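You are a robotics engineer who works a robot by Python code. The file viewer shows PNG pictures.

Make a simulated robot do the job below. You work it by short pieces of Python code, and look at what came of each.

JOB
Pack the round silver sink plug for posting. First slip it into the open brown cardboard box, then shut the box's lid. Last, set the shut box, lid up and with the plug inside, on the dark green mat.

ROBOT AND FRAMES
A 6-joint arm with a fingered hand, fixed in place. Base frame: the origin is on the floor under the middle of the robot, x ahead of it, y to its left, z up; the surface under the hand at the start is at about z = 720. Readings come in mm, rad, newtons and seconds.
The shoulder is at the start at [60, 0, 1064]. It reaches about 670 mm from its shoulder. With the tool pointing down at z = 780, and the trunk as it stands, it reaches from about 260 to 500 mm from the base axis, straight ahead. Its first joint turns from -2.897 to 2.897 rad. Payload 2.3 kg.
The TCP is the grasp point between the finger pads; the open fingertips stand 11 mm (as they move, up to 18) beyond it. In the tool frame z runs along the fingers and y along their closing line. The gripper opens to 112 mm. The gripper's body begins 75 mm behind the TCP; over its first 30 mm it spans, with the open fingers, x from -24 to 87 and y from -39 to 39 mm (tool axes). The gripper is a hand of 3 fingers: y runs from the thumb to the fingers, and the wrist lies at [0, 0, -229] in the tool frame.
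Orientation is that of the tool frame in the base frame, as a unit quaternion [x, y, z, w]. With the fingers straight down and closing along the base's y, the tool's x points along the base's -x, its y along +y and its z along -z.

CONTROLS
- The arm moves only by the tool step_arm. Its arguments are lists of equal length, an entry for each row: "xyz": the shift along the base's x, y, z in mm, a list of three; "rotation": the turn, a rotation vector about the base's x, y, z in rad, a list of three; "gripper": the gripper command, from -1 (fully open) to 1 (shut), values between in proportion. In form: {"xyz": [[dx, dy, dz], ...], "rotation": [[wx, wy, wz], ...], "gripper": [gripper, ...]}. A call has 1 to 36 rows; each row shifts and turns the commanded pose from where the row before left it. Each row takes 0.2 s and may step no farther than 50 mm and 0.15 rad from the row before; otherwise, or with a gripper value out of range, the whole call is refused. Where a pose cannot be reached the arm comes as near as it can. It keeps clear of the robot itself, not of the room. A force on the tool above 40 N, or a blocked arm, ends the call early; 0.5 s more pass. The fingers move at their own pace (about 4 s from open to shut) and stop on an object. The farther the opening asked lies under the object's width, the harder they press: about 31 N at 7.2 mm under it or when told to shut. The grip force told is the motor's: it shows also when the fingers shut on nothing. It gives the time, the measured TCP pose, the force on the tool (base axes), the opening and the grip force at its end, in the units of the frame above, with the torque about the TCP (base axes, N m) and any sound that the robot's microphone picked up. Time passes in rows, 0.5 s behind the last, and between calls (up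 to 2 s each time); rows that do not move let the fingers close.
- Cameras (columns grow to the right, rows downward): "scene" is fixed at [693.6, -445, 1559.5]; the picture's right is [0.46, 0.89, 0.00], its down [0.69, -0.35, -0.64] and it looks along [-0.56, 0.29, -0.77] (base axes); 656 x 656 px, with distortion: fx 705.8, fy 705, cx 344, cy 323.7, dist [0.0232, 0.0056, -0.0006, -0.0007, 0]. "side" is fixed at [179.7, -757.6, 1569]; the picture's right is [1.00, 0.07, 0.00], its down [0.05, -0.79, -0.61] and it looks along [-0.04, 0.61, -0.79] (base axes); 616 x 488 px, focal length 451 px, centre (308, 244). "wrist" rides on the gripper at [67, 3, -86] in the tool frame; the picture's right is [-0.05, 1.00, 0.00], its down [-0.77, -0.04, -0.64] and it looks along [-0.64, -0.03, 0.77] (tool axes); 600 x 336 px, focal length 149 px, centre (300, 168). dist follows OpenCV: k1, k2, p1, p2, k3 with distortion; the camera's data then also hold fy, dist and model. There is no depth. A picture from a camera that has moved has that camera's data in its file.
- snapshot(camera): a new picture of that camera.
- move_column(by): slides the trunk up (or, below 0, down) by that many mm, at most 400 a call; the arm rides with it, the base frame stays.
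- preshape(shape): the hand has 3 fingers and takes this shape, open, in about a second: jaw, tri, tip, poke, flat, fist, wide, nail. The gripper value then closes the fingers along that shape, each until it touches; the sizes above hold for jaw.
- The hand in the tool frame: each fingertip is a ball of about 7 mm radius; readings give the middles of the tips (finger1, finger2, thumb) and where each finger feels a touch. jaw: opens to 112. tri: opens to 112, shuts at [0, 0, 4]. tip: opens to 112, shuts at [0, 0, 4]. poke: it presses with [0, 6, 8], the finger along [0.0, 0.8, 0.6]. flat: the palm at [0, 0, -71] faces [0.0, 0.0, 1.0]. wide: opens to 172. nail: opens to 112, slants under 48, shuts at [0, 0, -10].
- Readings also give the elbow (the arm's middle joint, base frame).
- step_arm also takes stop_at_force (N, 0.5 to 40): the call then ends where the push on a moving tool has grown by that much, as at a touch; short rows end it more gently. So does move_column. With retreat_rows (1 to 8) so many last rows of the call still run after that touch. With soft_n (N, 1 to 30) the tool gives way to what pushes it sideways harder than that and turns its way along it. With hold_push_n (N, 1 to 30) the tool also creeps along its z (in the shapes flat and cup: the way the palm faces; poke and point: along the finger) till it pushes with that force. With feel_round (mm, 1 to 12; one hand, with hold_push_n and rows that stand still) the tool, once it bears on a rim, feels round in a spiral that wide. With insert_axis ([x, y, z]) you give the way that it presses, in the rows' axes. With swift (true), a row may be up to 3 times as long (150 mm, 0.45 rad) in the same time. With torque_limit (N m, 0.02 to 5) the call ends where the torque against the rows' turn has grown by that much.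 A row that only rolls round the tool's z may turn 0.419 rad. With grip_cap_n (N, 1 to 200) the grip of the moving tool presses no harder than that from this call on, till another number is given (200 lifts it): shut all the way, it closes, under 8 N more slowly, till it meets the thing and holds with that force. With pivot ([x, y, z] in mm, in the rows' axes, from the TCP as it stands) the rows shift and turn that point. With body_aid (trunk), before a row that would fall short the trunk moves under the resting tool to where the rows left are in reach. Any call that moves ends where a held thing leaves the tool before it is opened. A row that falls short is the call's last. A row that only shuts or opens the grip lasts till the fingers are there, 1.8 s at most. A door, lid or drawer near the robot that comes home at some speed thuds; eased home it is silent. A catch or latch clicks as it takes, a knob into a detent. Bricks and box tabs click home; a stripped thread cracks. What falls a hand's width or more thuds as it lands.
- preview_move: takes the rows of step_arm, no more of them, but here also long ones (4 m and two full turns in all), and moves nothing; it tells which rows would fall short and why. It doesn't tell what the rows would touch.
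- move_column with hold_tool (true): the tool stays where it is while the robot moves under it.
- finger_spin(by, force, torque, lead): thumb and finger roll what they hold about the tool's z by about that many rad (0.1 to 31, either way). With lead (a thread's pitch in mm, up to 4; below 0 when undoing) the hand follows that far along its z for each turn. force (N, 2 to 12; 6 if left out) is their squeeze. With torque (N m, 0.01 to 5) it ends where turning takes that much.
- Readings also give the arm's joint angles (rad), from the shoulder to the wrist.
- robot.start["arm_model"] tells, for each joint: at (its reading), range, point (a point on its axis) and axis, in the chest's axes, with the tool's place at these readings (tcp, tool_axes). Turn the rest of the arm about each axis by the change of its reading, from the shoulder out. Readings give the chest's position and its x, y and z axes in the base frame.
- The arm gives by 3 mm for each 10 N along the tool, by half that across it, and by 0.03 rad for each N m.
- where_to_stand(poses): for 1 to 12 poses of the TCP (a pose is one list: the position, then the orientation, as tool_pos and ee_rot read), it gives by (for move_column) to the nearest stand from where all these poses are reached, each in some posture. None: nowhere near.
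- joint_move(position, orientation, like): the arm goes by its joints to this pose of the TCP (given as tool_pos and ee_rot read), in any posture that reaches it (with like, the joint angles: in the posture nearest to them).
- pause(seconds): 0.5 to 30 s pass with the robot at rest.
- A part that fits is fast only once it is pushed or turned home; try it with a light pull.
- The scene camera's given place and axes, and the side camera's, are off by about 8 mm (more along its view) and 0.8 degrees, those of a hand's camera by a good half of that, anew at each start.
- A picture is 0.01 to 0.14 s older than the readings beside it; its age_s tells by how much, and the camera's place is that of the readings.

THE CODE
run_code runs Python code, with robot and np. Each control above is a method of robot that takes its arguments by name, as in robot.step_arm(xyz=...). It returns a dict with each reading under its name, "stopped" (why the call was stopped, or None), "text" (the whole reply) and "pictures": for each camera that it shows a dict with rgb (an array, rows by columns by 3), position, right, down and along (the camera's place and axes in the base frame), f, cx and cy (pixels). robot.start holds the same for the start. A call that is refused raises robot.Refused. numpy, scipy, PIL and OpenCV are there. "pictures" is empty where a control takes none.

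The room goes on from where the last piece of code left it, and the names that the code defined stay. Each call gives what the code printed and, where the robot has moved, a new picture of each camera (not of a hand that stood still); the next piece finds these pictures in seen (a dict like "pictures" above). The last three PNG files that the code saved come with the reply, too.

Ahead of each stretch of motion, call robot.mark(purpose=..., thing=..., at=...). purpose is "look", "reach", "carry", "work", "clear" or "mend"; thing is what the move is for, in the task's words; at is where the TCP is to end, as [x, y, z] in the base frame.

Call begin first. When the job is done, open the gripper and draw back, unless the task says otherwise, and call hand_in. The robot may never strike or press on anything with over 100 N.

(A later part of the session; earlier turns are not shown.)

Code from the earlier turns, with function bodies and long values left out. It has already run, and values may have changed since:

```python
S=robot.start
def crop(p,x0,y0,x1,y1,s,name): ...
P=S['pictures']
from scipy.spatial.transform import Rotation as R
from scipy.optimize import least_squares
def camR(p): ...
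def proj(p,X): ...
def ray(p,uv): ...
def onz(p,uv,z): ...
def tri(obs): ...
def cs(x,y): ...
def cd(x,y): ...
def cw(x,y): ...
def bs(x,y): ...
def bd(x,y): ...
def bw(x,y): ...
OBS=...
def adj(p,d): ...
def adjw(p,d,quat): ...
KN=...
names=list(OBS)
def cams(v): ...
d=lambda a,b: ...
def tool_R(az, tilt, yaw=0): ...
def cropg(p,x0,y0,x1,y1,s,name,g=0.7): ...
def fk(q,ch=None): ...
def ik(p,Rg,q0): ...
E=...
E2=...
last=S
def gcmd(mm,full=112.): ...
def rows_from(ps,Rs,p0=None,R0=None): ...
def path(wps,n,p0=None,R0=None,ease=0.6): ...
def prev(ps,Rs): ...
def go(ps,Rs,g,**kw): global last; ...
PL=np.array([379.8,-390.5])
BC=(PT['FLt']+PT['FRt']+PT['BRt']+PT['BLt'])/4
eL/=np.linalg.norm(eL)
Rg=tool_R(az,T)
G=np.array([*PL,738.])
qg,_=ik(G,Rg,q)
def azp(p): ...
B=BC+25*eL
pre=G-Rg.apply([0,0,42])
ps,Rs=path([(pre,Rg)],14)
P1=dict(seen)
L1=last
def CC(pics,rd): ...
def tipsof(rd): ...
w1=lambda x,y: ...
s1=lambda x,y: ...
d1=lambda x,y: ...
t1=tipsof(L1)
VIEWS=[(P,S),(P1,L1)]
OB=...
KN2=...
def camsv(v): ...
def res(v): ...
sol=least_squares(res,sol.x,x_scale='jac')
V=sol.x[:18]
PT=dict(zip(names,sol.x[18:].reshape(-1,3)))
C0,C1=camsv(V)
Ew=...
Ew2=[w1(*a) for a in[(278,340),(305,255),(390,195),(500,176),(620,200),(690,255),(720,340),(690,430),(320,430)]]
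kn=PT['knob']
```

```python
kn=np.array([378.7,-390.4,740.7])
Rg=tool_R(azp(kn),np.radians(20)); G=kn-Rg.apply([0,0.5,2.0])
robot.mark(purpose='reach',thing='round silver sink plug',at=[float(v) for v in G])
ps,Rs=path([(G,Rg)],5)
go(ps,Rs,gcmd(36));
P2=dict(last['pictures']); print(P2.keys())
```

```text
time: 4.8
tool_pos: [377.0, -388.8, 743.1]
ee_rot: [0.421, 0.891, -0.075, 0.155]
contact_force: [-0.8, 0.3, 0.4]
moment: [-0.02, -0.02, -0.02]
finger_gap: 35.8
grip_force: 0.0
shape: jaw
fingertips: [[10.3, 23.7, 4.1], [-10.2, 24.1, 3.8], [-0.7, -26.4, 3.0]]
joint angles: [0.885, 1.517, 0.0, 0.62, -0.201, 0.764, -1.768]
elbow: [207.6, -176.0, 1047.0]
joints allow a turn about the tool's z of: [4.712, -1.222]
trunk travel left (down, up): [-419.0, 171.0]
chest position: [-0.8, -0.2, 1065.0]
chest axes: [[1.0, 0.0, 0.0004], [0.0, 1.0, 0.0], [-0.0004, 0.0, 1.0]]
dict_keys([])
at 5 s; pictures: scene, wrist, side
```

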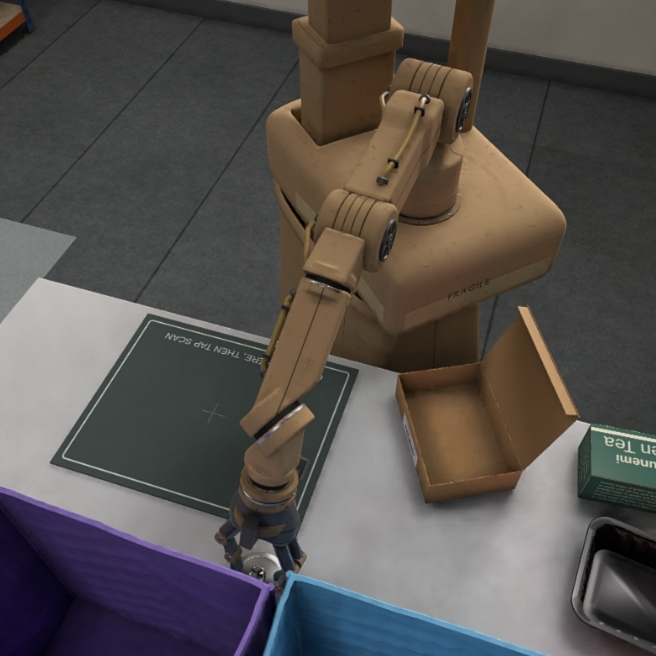

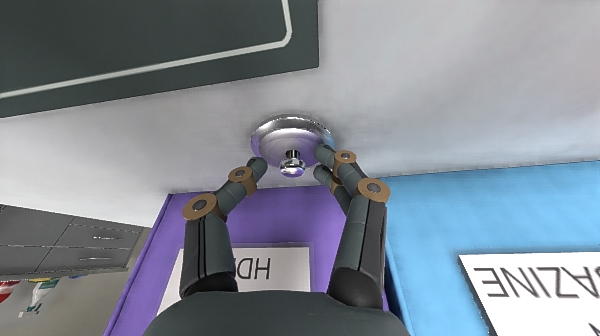

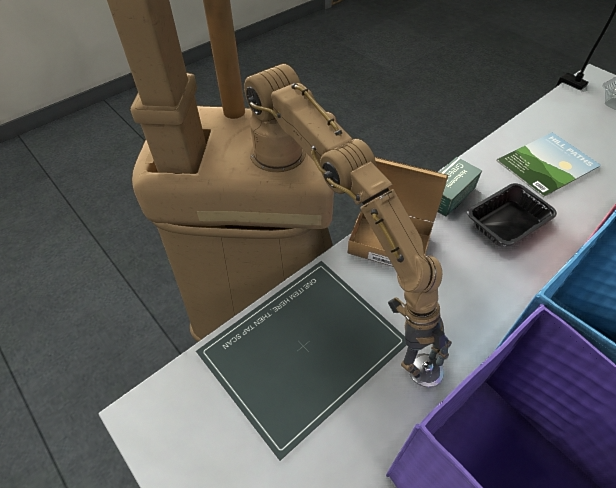

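```python
P2=dict(seen); L2=last; C2=CC(P2,L2)
crop(P2['wrist'],235,105,355,195,9,'a.png')
crop(P2['side'],390,330,460,395,12,'b.png')
print((proj(C2['wrist'],np.vstack([tipsof(L2),kn]))-(235,105))*9)
print(tri([(C1['wrist'],np.array(w1(503,453))),(C2['wrist'],np.array((292.7,167.5))),(C1['side'],np.array(d1(453,552))),(C1['scene'],np.array(s1(422,515)))]))
print(R.from_quat(L2['ee_rot']).inv().apply(kn-L2['tool_pos']),tipsof(L2))
```

```text
[[793.89 426.73]
 [787.24 619.42]
 [204.36 563.85]
 [514.48 558.23]]
(array([ 378.84, -390.27,  740.82]), [array([0.1, 0.1]), array([-0.3, -0.3]), array([ 0.1, -0.2]), array([-0.2,  0.1])])
[-1.36  0.31  3.04] [[ 390.03 -367.36  735.68]
 [ 402.53 -381.92  742.91]
 [ 357.65 -406.85  740.6 ]]
at 5 s; pictures: a.png, b.png
```

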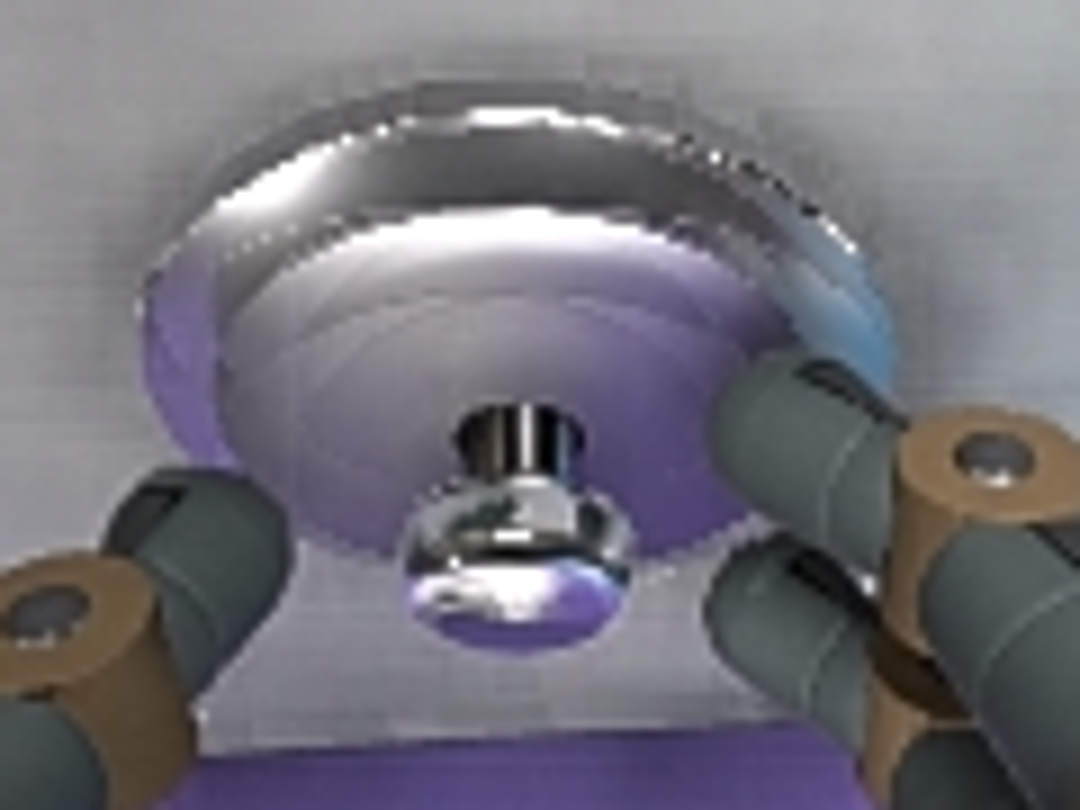

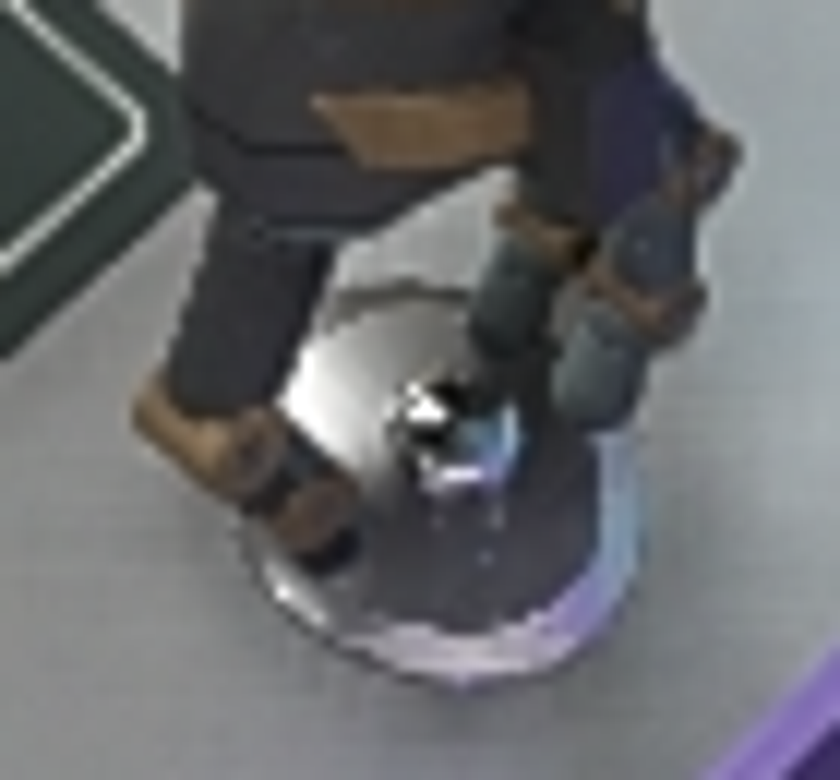

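```python
G=kn-Rg.apply([0,0.5,0.8])
robot.mark(purpose='reach',thing='round silver sink plug',at=[float(v) for v in G])
go([G]*4,[Rg]*4,1.0,grip_cap_n=12);
```

```text
time: 6.1
tool_pos: [378.9, -389.0, 744.4]
ee_rot: [0.422, 0.89, -0.073, 0.156]
contact_force: [2.2, 2.7, 5.1]
mean force: [0.79, 2.14, 4.65]
moment: [0.13, -0.08, -0.02]
finger_gap: 16.4
grip_force: 0.0
shape: jaw
fingertips: [[9.4, 20.2, 4.7], [-10.2, 12.2, 5.4], [-0.3, -16.8, 4.9]]
touch: [[14.0, 19.8, 13.1], [-5.8, 6.7, 3.8], [0.1, -10.1, 3.1]]
joint angles: [0.887, 1.548, 0.0, 0.555, -0.204, 0.805, -1.785]
elbow: [206.6, -176.3, 1042.6]
joints allow a turn about the tool's z of: [4.712, -1.222]
trunk travel left (down, up): [-419.0, 171.0]
chest position: [-0.3, 1.1, 1064.5]
chest axes: [[1.0, 0.0001, 0.0006], [-0.0001, 1.0, -0.001], [-0.0006, 0.001, 1.0]]
at 6 s; pictures: scene, wrist, side
```

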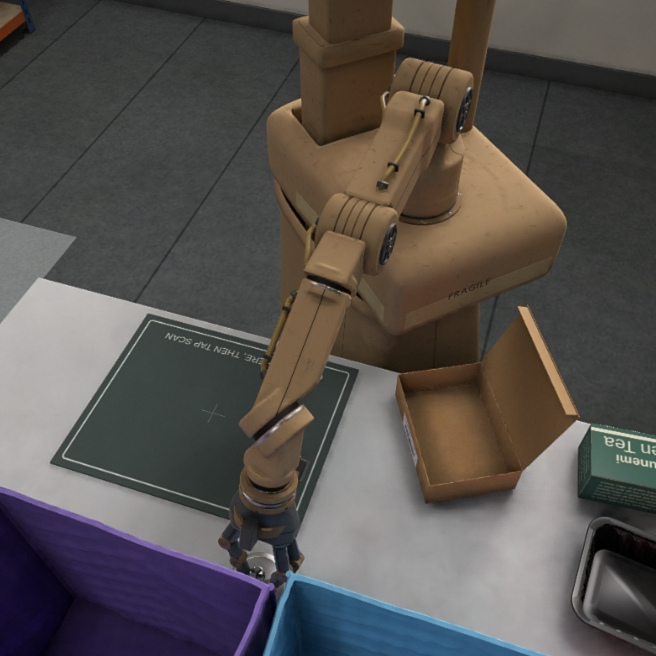

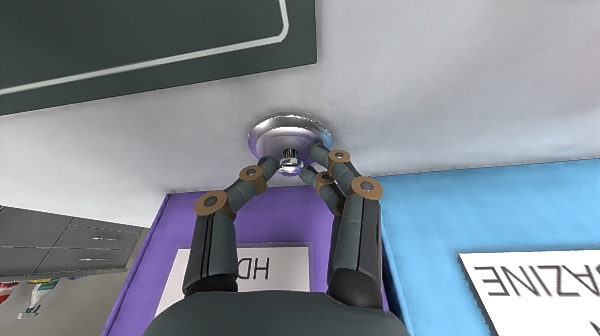

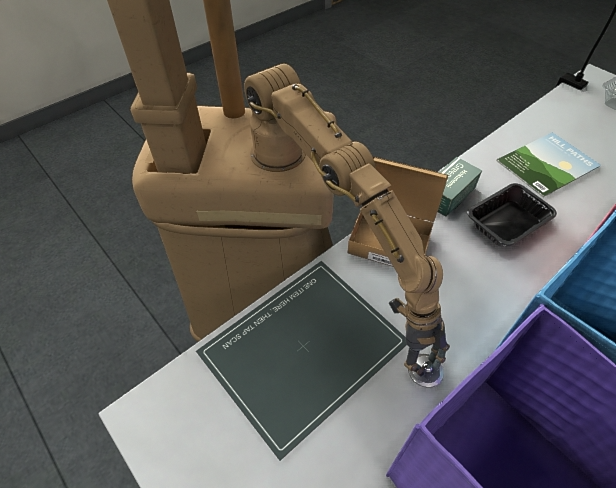

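```python
r=robot.snapshot(camera='wrist'); print(r['text'])
crop(r['pictures']['wrist'],235,105,355,195,9,'a.png')
```

```text
taken
at 6 s; pictures: a.png
```

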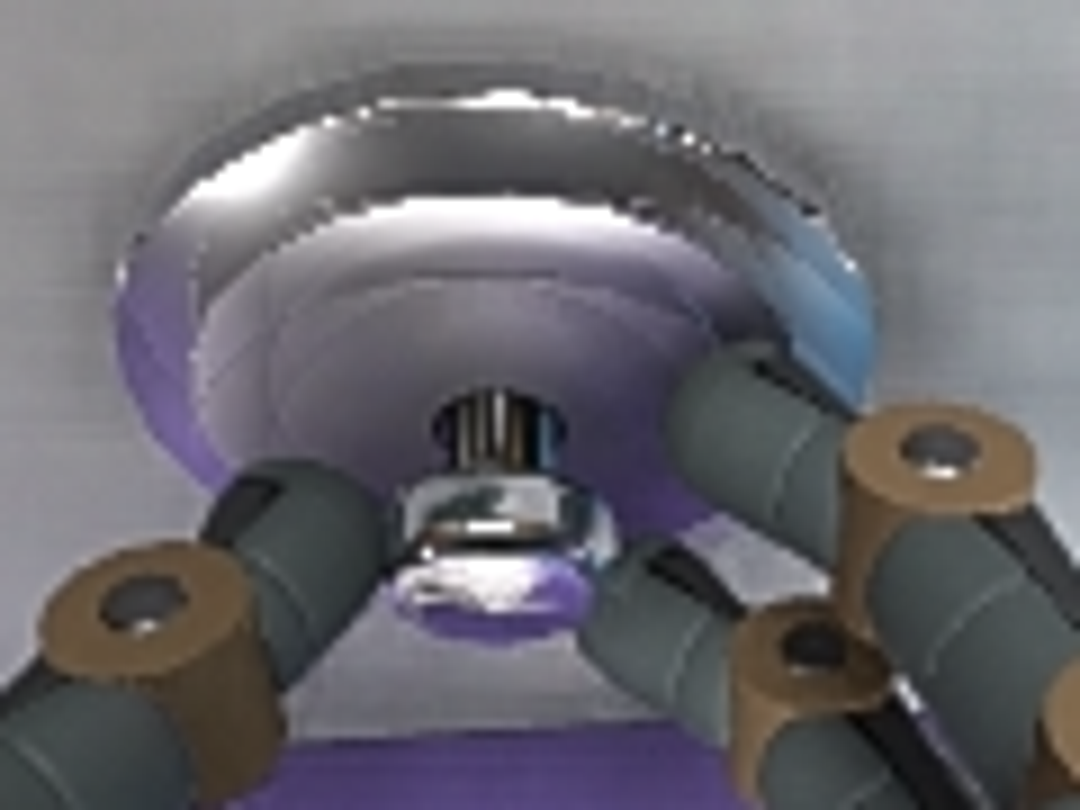

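```python
robot.mark(purpose='reach',thing='round silver sink plug',at=[378.5,-390.0,744.0])
last=robot.step_arm(xyz=[[0,0,2.0],[0,0,0],[0,0,0]],rotation=[[0,0,0]]*3,gripper=[1,1,1]); print(last['text'])
```

```text
time: 7.2
tool_pos: [378.5, -388.8, 744.0]
ee_rot: [0.421, 0.89, -0.074, 0.156]
contact_force: [-0.3, 0.1, 0.4]
mean force: [1.11, 0.66, 2.22]
moment: [0.03, -0.03, -0.03]
finger_gap: 14.1
grip_force: 8.2
shape: jaw
fingertips: [[10.2, 11.2, 5.2], [-9.5, 11.7, 2.8], [-0.1, -15.3, 3.7]]
touch: [[9.4, 10.4, 7.0], [-7.6, 6.8, 1.8], [-0.4, -9.9, 3.4]]
joint angles: [0.883, 1.548, 0.0, 0.553, -0.211, 0.806, -1.78]
elbow: [205.2, -174.6, 1039.7]
joints allow a turn about the tool's z of: [4.712, -1.222]
trunk travel left (down, up): [-419.0, 171.0]
chest position: [-0.8, -0.9, 1063.5]
chest axes: [[1.0, -0.0001, 0.0004], [0.0001, 1.0, 0.0001], [-0.0004, -0.0001, 1.0]]
at 7 s; pictures: scene, wrist, side
```

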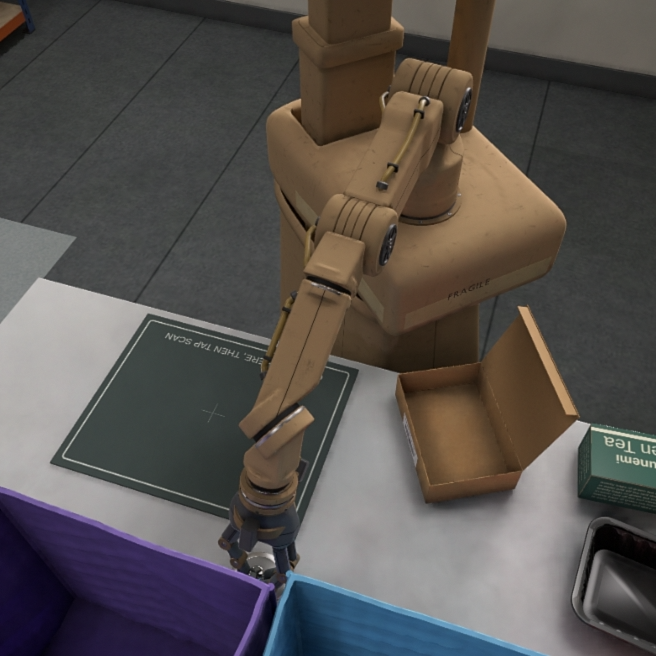

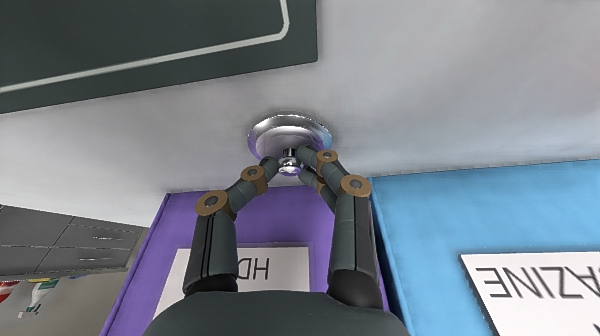

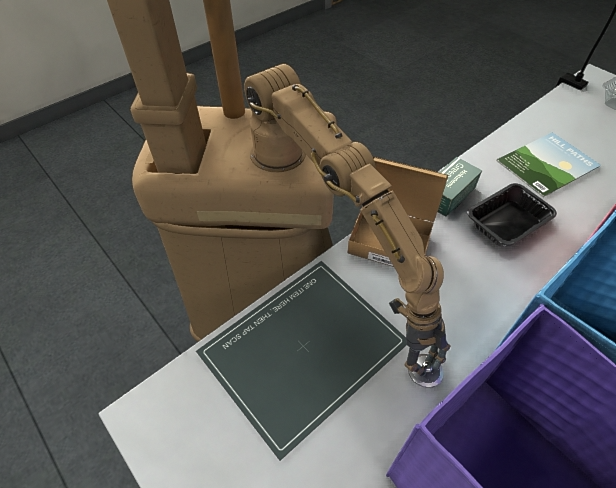

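```python
Lg=last; Pg=dict(seen)
BC=(PT['FLt']+PT['FRt']+PT['BRt']+PT['BLt'])/4
eL=PT['FRt']-PT['FLt']+PT['BRt']-PT['BLt']; eL[2]=0; eL/=np.linalg.norm(eL); eW=np.array([-eL[1],eL[0],0]); azB=np.arctan2(eL[1],eL[0])
B=BC+22*eL
robot.mark(purpose='carry',thing='round silver sink plug',at=[float(B[0]),float(B[1]),746.])
up=np.array(last['tool_pos'])+[-4,6,40]
ps,Rs=path([(up,tool_R(azp(up),np.radians(20)))],5)
go(ps,Rs,1.0);
```

```text
time: 8.7
tool_pos: [375.2, -386.1, 784.0]
ee_rot: [0.42, 0.891, -0.074, 0.156]
contact_force: [0.4, -0.2, -0.4]
moment: [-0.03, -0.03, 0.0]
finger_gap: 13.6
grip_force: 8.9
shape: jaw
fingertips: [[10.2, 11.2, 5.2], [-9.5, 11.7, 2.8], [-0.1, -15.3, 3.7]]
touch: [[8.2, 8.9, 5.0], [-7.1, 6.9, 2.1], [-0.8, -9.8, 4.0]]
joint angles: [0.883, 1.314, 0.0, 0.855, -0.192, 0.726, -1.754]
elbow: [204.3, -173.2, 1095.3]
joints allow a turn about the tool's z of: [4.712, -1.222]
trunk travel left (down, up): [-419.0, 171.0]
chest position: [-0.7, -0.9, 1063.5]
chest axes: [[1.0, 0.0, 0.0004], [0.0, 1.0, 0.0001], [-0.0004, -0.0001, 1.0]]
at 9 s; pictures: scene, wrist, side
```

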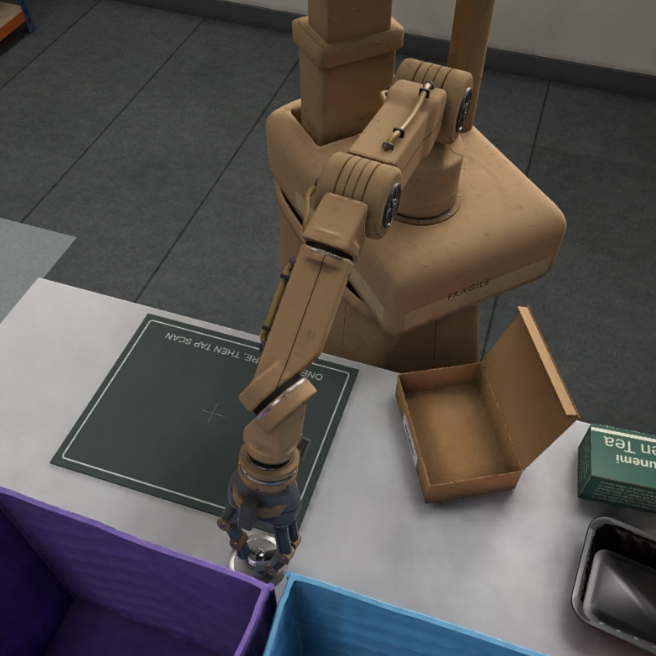

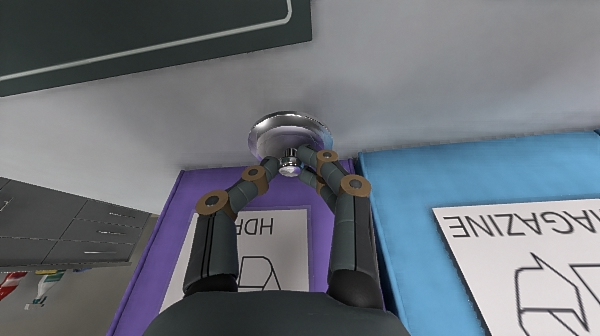

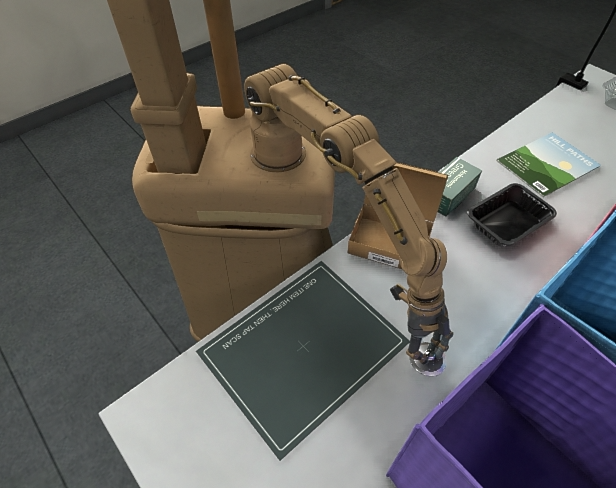

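```python
B=BC+20*eL; TB=np.radians(17)
p0=np.array(last['tool_pos'])
ps,_=path([(np.array([366,-270,818]),Rg),(np.array([350,-140,820]),Rg),(np.array([B[0],B[1],803]),Rg)],16)
Rs=[tool_R(azp(p),np.radians(20)+(TB-np.radians(20))*(i+1)/16) for i,p in enumerate(ps)]
Bd=np.array([B[0],B[1],746.])
t=prev(list(ps)+[Bd],Rs+[Rs[-1]]); print(t)
qq=np.array(last['joint angles'])
for a,b in zip(ps,Rs): qq,e=ik(a,b,qq); print(a,qq,round(e,2))
if t.startswith('every'):
    robot.mark(purpose='carry',thing='round silver sink plug',at=[float(v) for v in Bd])
    go(ps,Rs,1.0)
```

```text
every row is in reach
fingertips at the last pose, as now bent (base frame): [[336.0, -72.0, 737.0], [353.0, -78.0, 745.0], [336.0, -100.0, 742.0]]
[ 374.65 -376.87  787.99] [ 0.87  1.26  0.    0.96 -0.17  0.67 -1.74] 0.0
[ 373.83 -364.02  793.42] [ 0.86  1.19  0.    1.09 -0.16  0.61 -1.73] 0.0
[ 372.7  -348.02  799.82] [ 0.84  1.11  0.    1.22 -0.14  0.54 -1.71] 0.0
[ 371.26 -329.34  806.49] [ 0.81  1.03  0.    1.36 -0.12  0.48 -1.69] 0.0
[ 369.52 -308.47  812.49] [ 0.78  0.96  0.    1.49 -0.11  0.42 -1.68] 0.0
[ 367.5  -285.88  816.73] [ 0.75  0.89  0.    1.62 -0.09  0.35 -1.66] 0.0
[ 365.23 -262.05  818.23] [ 0.71  0.84  0.    1.74 -0.07  0.28 -1.64] 0.0
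[ 362.67 -237.25  818.86] [ 0.66  0.79  0.    1.85 -0.05  0.21 -1.62] 0.0
[ 359.85 -212.15  819.36] [ 0.62  0.74  0.    1.95 -0.04  0.15 -1.61] 0.0
[ 356.81 -187.58  819.71] [ 0.56  0.7   0.    2.04 -0.02  0.09 -1.59] 0.0
[ 353.66 -164.34  819.92] [ 0.51  0.67  0.    2.12 -0.01  0.04 -1.58] 0.0
[ 350.49 -143.13  820.  ] [ 0.46  0.64  0.    2.19  0.03 -0.   -1.6 ] 0.0
[ 347.3  -124.47  817.9 ] [ 0.41  0.63  0.    2.24  0.01 -0.05 -1.56] 0.0
[ 344.14 -108.68  812.5 ] [ 0.36  0.64  0.    2.28  0.02 -0.1  -1.55] 0.0
[341.42 -96.08 807.  ] [ 0.33  0.66  0.    2.31  0.04 -0.14 -1.54] 0.0
[339.4  -87.06 803.  ] [ 0.3   0.67  0.    2.33  0.04 -0.17 -1.53] 0.0
time: 13.1
tool_pos: [338.9, -85.6, 802.4]
ee_rot: [0.153, 0.977, -0.022, 0.149]
contact_force: [0.0, 0.6, 0.2]
moment: [-0.01, 0.0, 0.01]
finger_gap: 13.7
grip_force: 8.6
shape: jaw
fingertips: [[10.2, 11.2, 5.2], [-9.5, 11.7, 2.8], [-0.1, -15.3, 3.7]]
touch: [[8.1, 8.8, 5.5], [-6.7, 7.7, 2.1], [0.4, -10.2, 2.6]]
joint angles: [0.298, 0.67, 0.0, 2.334, 0.056, -0.192, -1.517]
elbow: [219.3, -50.3, 1224.5]
joints allow a turn about the tool's z of: [4.538, -1.571]
trunk travel left (down, up): [-419.0, 171.0]
chest position: [-0.7, -0.0, 1065.4]
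chest axes: [[1.0, 0.0, 0.0004], [0.0, 1.0, -0.0008], [-0.0004, 0.0008, 1.0]]
at 13 s; pictures: scene, wrist, side
```

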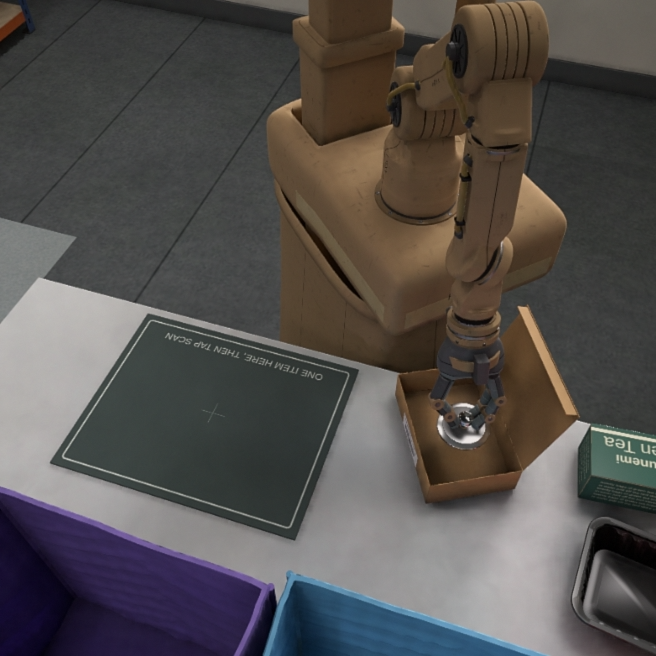

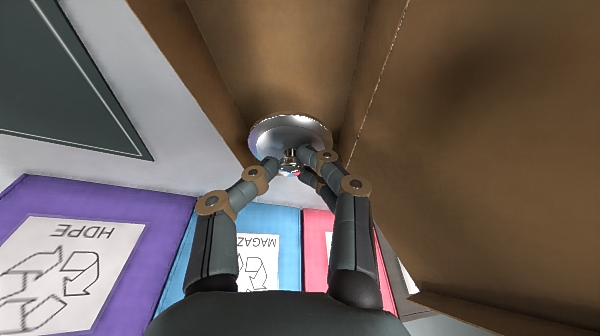

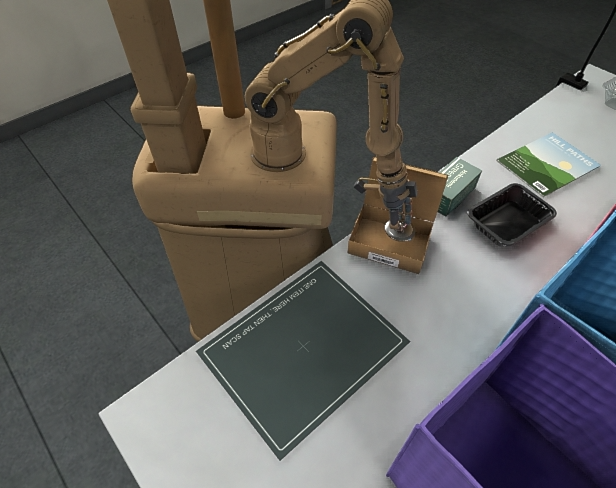

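```python
P3=dict(seen); L3=last
Rb=tool_R(azp(Bd),TB)
ps,Rs=path([(np.array([B[0],B[1],755.]),Rb)],5,ease=0.4)
go(ps,Rs,1.0)
ps,Rs=path([(np.array([B[0],B[1],744.5]),Rb)],5,ease=0)
go(ps,Rs,1.0,stop_at_force=2.5);
```

```text
time: 14.5
tool_pos: [342.1, -87.0, 754.7]
ee_rot: [0.149, 0.978, -0.021, 0.147]
contact_force: [0.7, 0.2, -0.4]
moment: [-0.01, -0.01, -0.01]
finger_gap: 13.7
grip_force: 8.7
shape: jaw
fingertips: [[10.2, 11.2, 5.2], [-9.5, 11.7, 2.8], [-0.1, -15.3, 3.7]]
touch: [[7.3, 9.2, 5.1], [-6.5, 7.0, 1.7], [0.4, -10.4, 2.3]]
joint angles: [0.302, 0.895, 0.0, 2.241, 0.073, -0.335, -1.475]
elbow: [246.2, -58.8, 1184.7]
joints allow a turn about the tool's z of: [4.538, -1.396]
trunk travel left (down, up): [-419.0, 171.0]
chest position: [-0.5, -0.0, 1065.4]
chest axes: [[1.0, 0.0, 0.0003], [0.0, 1.0, -0.0008], [-0.0003, 0.0008, 1.0]]
time: 16.2
tool_pos: [337.8, -86.7, 745.7]
ee_rot: [0.149, 0.978, -0.026, 0.144]
contact_force: [-0.3, -0.6, -0.6]
moment: [-0.02, 0.0, -0.02]
finger_gap: 14.2
grip_force: 9.9
shape: jaw
fingertips: [[10.2, 11.2, 5.2], [-9.5, 11.7, 2.8], [-0.1, -15.3, 3.7]]
touch: [[8.4, 9.2, 5.2], [-6.4, 7.0, 2.6], [-0.3, -9.9, 2.9]]
joint angles: [0.3, 0.929, 0.0, 2.236, 0.112, -0.368, -1.496]
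elbow: [251.2, -59.1, 1178.5]
joints allow a turn about the tool's z of: [4.538, -1.396]
trunk travel left (down, up): [-419.0, 171.0]
chest position: [-0.6, -0.0, 1065.4]
chest axes: [[1.0, 0.0, 0.0004], [0.0, 1.0, -0.0008], [-0.0004, 0.0008, 1.0]]
stopped in row 5: the force on the tool changed by as much as was asked; the commanded pose now lies on the row's line, as far along as the tool got
at 16 s; pictures: scene, wrist, side
```

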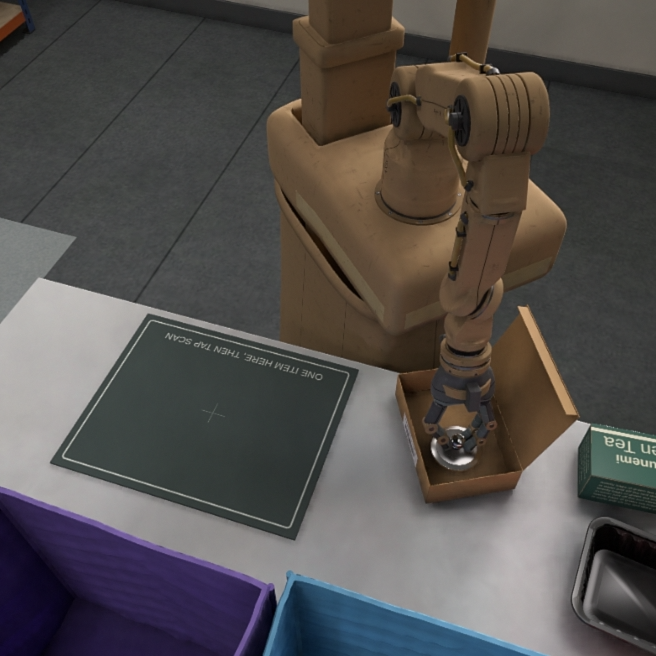

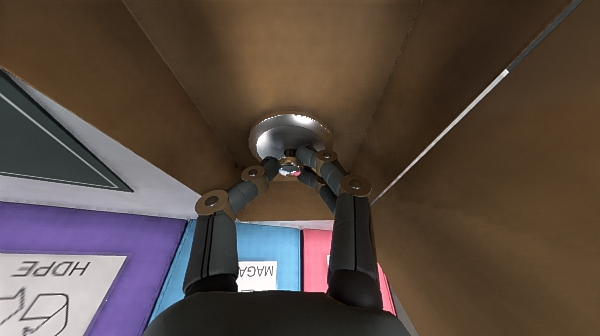

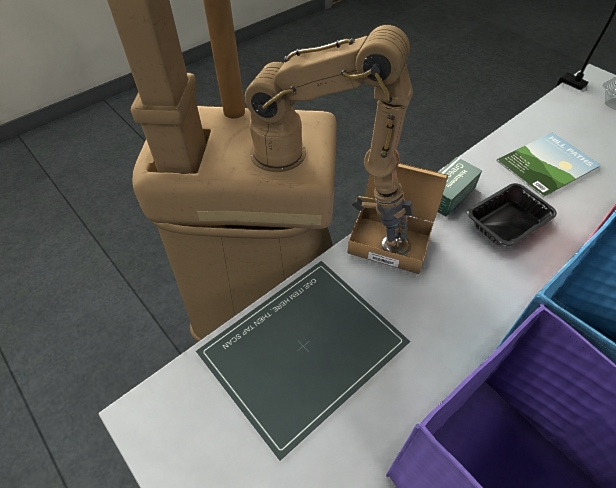

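```python
robot.mark(purpose='clear',thing='round silver sink plug',at=[float(B[0]),float(B[1]),800.])
last=robot.step_arm(xyz=[[0,0,0]],rotation=[[0,0,0]],gripper=[gcmd(36)]); print(last['text'])
def bx(X): 
    d=np.array(X)-BC; return np.array([d@eL,d@eW,X[2]])
def W(u,w,z): 
    p=BC+u*eL+w*eW; p[2]=z; return p
C3=CC(P3,L3)
X,e=tri([(C0['scene'],np.array(bs(552,66))),(C0['wrist'],np.array(bw(865,350)))]); print('lip tip L',bx(X),e)
X,e=tri([(C0['scene'],np.array(bs(745,497))),(C0['side'],np.array(bd(812,196))),(C3['wrist'],np.array((407,298)))]); print('lip tip R',bx(X),e)
X,e=tri([(C0['scene'],np.array(bs(798,508))),(C0['side'],np.array(bd(824,178)))]); print('lid R',bx(X),e)
for k in('FLt','FRt','BRt','BLt','LL','LR'): print(k,bx(PT[k]))
print('tea',bx(tri([(C0['scene'],np.array(bs(842,538))),(C0['side'],np.array(bd(735,178)))])[0]),bx(tri([(C0['scene'],np.array(bs(846,742))),(C0['side'],np.array(bd(842,345)))])[0]))
```

```text
time: 17.7
tool_pos: [337.8, -86.7, 745.7]
ee_rot: [0.149, 0.978, -0.026, 0.144]
contact_force: [-1.0, -0.5, 0.0]
mean force: [-0.34, 0.19, 0.23]
moment: [0.01, 0.01, 0.02]
finger_gap: 36.8
grip_force: 0.0
shape: jaw
fingertips: [[10.2, 26.6, 4.3], [-9.5, 24.2, 3.9], [-0.1, -26.7, 2.6]]
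joint angles: [0.3, 0.929, 0.0, 2.236, 0.112, -0.368, -1.496]
elbow: [251.2, -59.1, 1178.5]
joints allow a turn about the tool's z of: [4.538, -1.396]
trunk travel left (down, up): [-419.0, 171.0]
chest position: [-0.6, -0.0, 1065.4]
chest axes: [[1.0, 0.0, 0.0004], [0.0, 1.0, -0.0008], [-0.0004, 0.0008, 1.0]]
lip tip L [-80.66  86.54 885.  ] [array([ 0. , -0.1]), array([-0.1, -0. ])]
lip tip R [ 81.01  86.36 884.45] [array([-0.1, -0.2]), array([ 0.1, -0. ]), array([ 0. , -0.2])]
lid R [ 83.2  103.37 877.4 ] [array([ 0.1, -0.2]), array([0. , 0.1])]
FLt [-84.15 -58.77 766.91]
FRt [ 84.24 -59.38 766.84]
BRt [ 84.25  59.38 767.07]
BLt [-84.34  58.77 766.87]
LL [-84.19 101.95 880.48]
LR [ 83.27 103.31 877.23]
tea [ 60.99 144.45 825.17] [107.95 138.38 774.72]
at 18 s; pictures: scene, wrist, side
```

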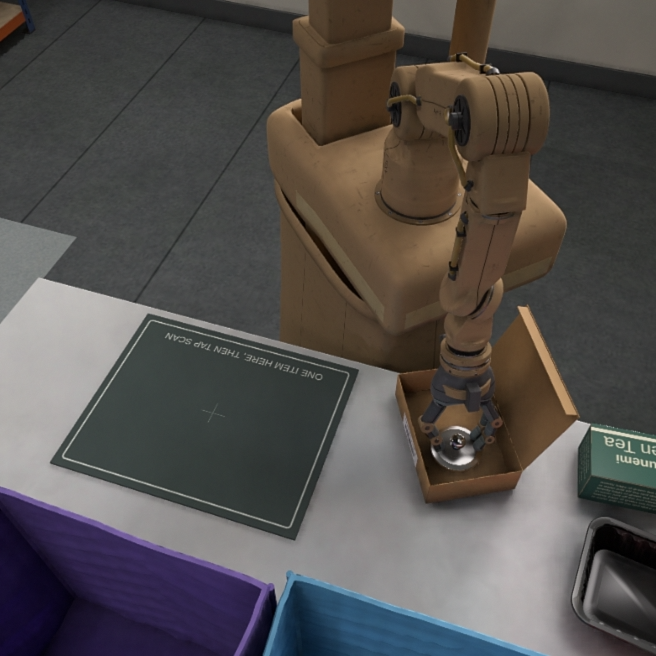

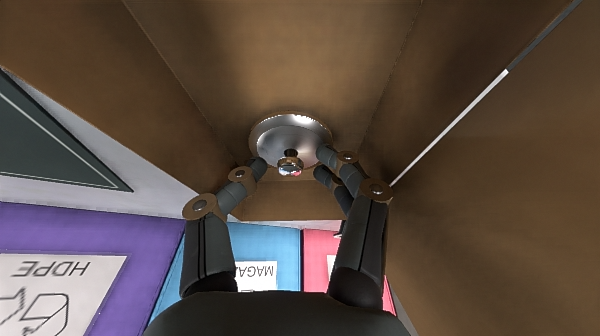

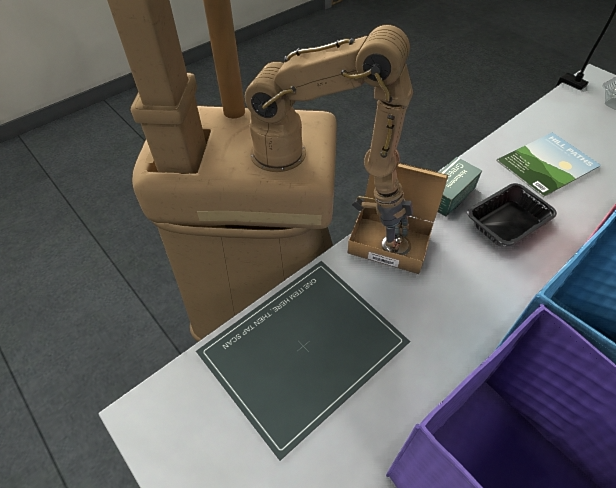

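```python
Rv=tool_R(azB,0); U=8.
p0=np.array(last['tool_pos']); b0=bx(p0); print(b0)
wps=[(W(b0[0]-3,b0[1],790),tool_R(azp(p0),np.radians(13))),(W(13,b0[1],850),tool_R(azp(p0),np.radians(4))),(W(U,25,902),Rv),(W(U,66,908),Rv),(W(U,84,893),Rv),(W(U,82,866),Rv)]
ps,Rs=path(wps,16,ease=0.5)
t=prev(ps,Rs); print(t)
qq=np.array(last['joint angles'])
for a,b in zip(ps,Rs): qq,e=ik(a,b,qq); print(bx(a),qq,round(e,2))
g=[gcmd(36)]*3+[gcmd(56)]*13
if t.startswith('every'):
    robot.mark(purpose='reach',thing="box's lid",at=[float(v) for v in ps[-1]])
    go(ps,Rs,g)
    print([bx(t) for t in tipsof(last)])
```

```text
[ 18.36  -0.12 745.7 ]
every row is in reach
fingertips at the last pose, as now bent (base frame): [[350.0, 23.0, 863.0], [369.0, 15.0, 863.0], [345.0, -30.0, 864.0]]
[ 17.63  -0.12 755.05] [ 0.3   0.89  0.    2.25  0.11 -0.32 -1.51] 0.0
[ 16.76  -0.12 767.01] [ 0.3   0.83  0.    2.26  0.09 -0.24 -1.53] 0.0
[ 15.84  -0.12 781.2 ] [ 0.3   0.76  0.    2.26  0.05 -0.14 -1.55] 0.0
[ 14.99  -0.14 797.3 ] [ 0.3   0.69  0.    2.25  0.01 -0.01 -1.57] 0.0
[ 14.09  -0.25 815.14] [ 0.3   0.62  0.    2.21 -0.04  0.17 -1.61] 0.0
[ 13.33  -0.3  833.96] [ 0.3   0.56  0.    2.16 -0.09  0.35 -1.66] 0.0
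[ 12.96   0.04 852.84] [ 0.3   0.52  0.    2.1  -0.13  0.53 -1.71] 0.0
[ 11.8    5.32 874.35] [ 0.28  0.46  0.    2.06 -0.17  0.67 -1.73] 0.0
[  9.71  15.61 893.77] [ 0.25  0.41  0.    2.02 -0.21  0.8  -1.73] 0.0
[  7.66  27.77 902.94] [ 0.2   0.39  0.    1.99 -0.23  0.88 -1.71] 0.0
[  7.52  46.45 906.54] [ 0.14  0.39  0.    1.98 -0.24  0.9  -1.65] 0.0
[  8.    64.99 907.99] [ 0.07  0.4   0.    1.95 -0.24  0.92 -1.59] 0.0
[  8.    80.29 900.17] [ 0.02  0.43  0.    1.94 -0.24  0.89 -1.53] 0.0
[  8.    83.98 888.27] [ 0.01  0.47  0.    1.95 -0.22  0.84 -1.51] 0.0
[  8.    83.44 876.59] [ 0.01  0.5   0.    1.96 -0.21  0.79 -1.49] 0.0
[  8.  82. 866.] [ 0.02  0.53  0.    1.97 -0.19  0.74 -1.49] 0.0
time: 21.4
tool_pos: [352.5, -3.5, 863.3]
ee_rot: [0.144, 0.99, -0.001, 0.004]
contact_force: [0.1, 0.0, 0.2]
moment: [-0.03, -0.01, 0.01]
finger_gap: 55.2
grip_force: 0.0
shape: jaw
fingertips: [[9.6, 33.8, 3.6], [-9.8, 34.1, 3.7], [0.3, -35.4, 3.6]]
joint angles: [0.014, 0.539, 0.0, 1.974, -0.185, 0.721, -1.482]
elbow: [202.1, -1.9, 1243.5]
joints allow a turn about the tool's z of: [4.363, -1.396]
trunk travel left (down, up): [-419.0, 171.0]
chest position: [-0.6, 0.2, 1065.4]
chest axes: [[1.0, 0.0, 0.0003], [0.0, 1.0, -0.0011], [-0.0003, 0.0011, 1.0]]
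[array([ -1.44, 117.52, 859.59]), array([ 17.96, 117.92, 859.65]), array([  8.23,  48.37, 859.73])]
at 21 s; pictures: scene, wrist, side
```

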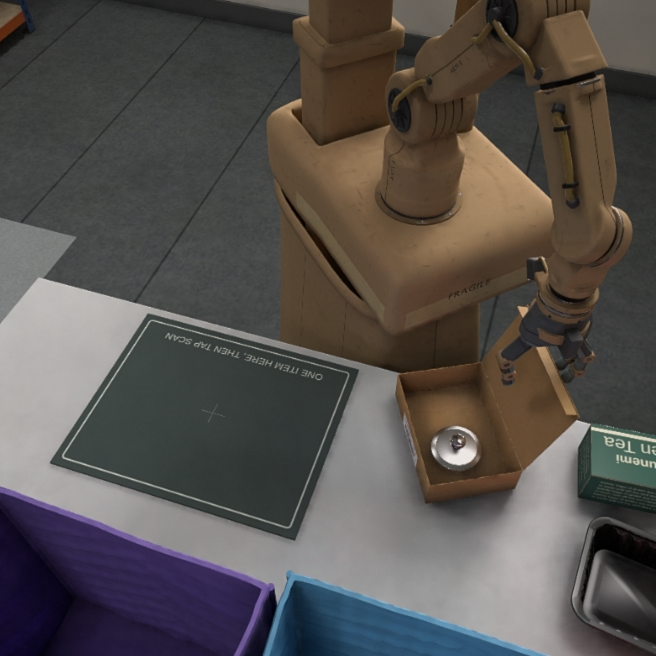

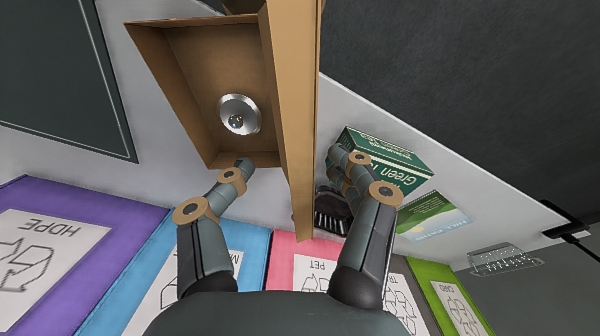

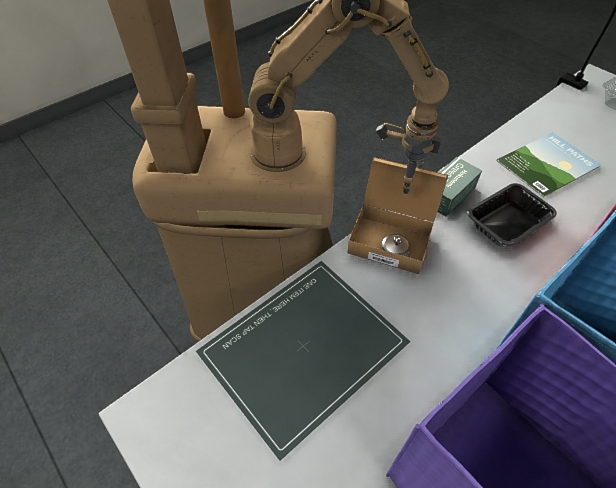

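```python
P4=dict(seen); L4=last
def arc(th,s=102.,off=9.5):
    th=np.radians(th); w=59-s*np.cos(th)+off*np.sin(th); z=767.5+s*np.sin(th)+off*np.cos(th)
    return W(U,w-34,z+3.7)
ths=[116,111,105,98,90,82,75,70]
ps=[arc(t) for t in ths]; ps[0][2]=863.
print([bx(p) for p in ps])
robot.mark(purpose='work',thing="box's lid",at=[float(v) for v in arc(0)])
go(ps,[Rv]*len(ps),gcmd(56));
```

```text
[array([  8.  ,  78.25, 863.  ]), array([  8.  ,  70.42, 863.02]), array([  8.  ,  60.58, 867.27]), array([  8.  ,  48.6 , 870.89]), array([  8. ,  34.5, 873.2]), array([  8.  ,  20.21, 873.53]), array([  8.  ,   7.78, 872.18]), array([  8.  ,  -0.96, 870.3 ])]
time: 23.4
tool_pos: [327.3, -86.6, 871.6]
ee_rot: [0.144, 0.99, 0.002, 0.0]
contact_force: [-0.2, 0.5, 0.6]
moment: [0.0, 0.0, 0.0]
finger_gap: 55.3
grip_force: 0.0
shape: jaw
fingertips: [[10.6, 34.5, 3.7], [-9.8, 34.1, 3.7], [0.3, -35.4, 3.6]]
joint angles: [0.319, 0.482, 0.0, 2.028, -0.182, 0.737, -1.798]
elbow: [186.5, -43.3, 1252.4]
joints allow a turn about the tool's z of: [4.712, -1.222]
trunk travel left (down, up): [-419.0, 171.0]
chest position: [-0.7, -0.0, 1065.4]
chest axes: [[1.0, 0.0, 0.0004], [0.0, 1.0, -0.0008], [-0.0004, 0.0008, 1.0]]
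at 23 s; pictures: scene, wrist, side
```

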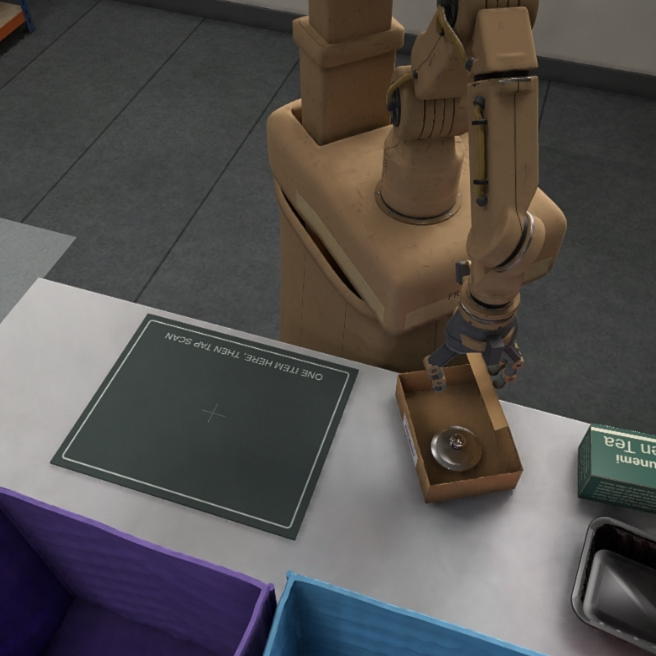

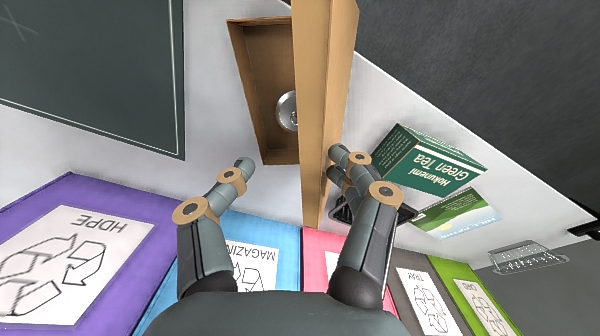

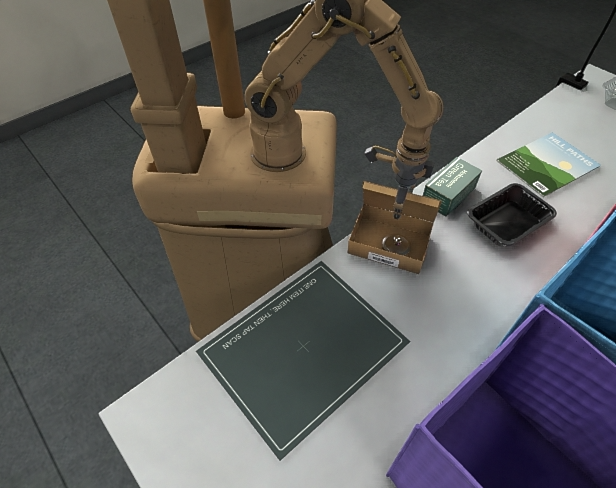

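```python
ths=[65,58,50,42,34,27,21,16,13]
ps=[arc(t,s=103) for t in ths]
print(prev(ps+[arc(-2)],[Rv]*(len(ps)+1)))
go(ps,[Rv]*len(ps),gcmd(56)); print([bx(t) for t in tipsof(last)])
P5={c:robot.snapshot(camera=c)['pictures'][c] for c in('scene','side','wrist')}; L5=last
crop(P5['scene'],380,340,550,520,5,'a.png')
crop(P5['side'],330,180,450,290,8,'b.png')
```

```text
every row is in reach
fingertips at the last pose, as now bent (base frame): [[306.0, -121.0, 773.0], [326.0, -127.0, 773.0], [295.0, -191.0, 774.0]]
time: 25.6
tool_pos: [305.9, -154.2, 804.7]
ee_rot: [0.148, 0.989, 0.0, 0.0]
contact_force: [-0.4, 0.4, 0.4]
moment: [0.03, -0.04, 0.01]
finger_gap: 55.3
grip_force: 0.1
shape: jaw
fingertips: [[10.6, 34.5, 3.7], [-9.8, 34.1, 3.7], [0.3, -35.4, 3.6]]
joint angles: [0.557, 0.74, 0.0, 1.974, -0.131, 0.496, -1.95]
elbow: [212.5, -91.7, 1213.6]
joints allow a turn about the tool's z of: [4.887, -1.047]
trunk travel left (down, up): [-419.0, 171.0]
chest position: [-0.7, -0.3, 1065.4]
chest axes: [[1.0, 0.0, 0.0005], [0.0, 1.0, -0.0006], [-0.0005, 0.0006, 1.0]]
[array([ -3.1 , -39.44, 801.  ]), array([ 17.3, -39.9, 801. ]), array([   7.  , -109.37,  801.1 ])]
at 26 s; pictures: scene, wrist, side, a.png, b.png
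```

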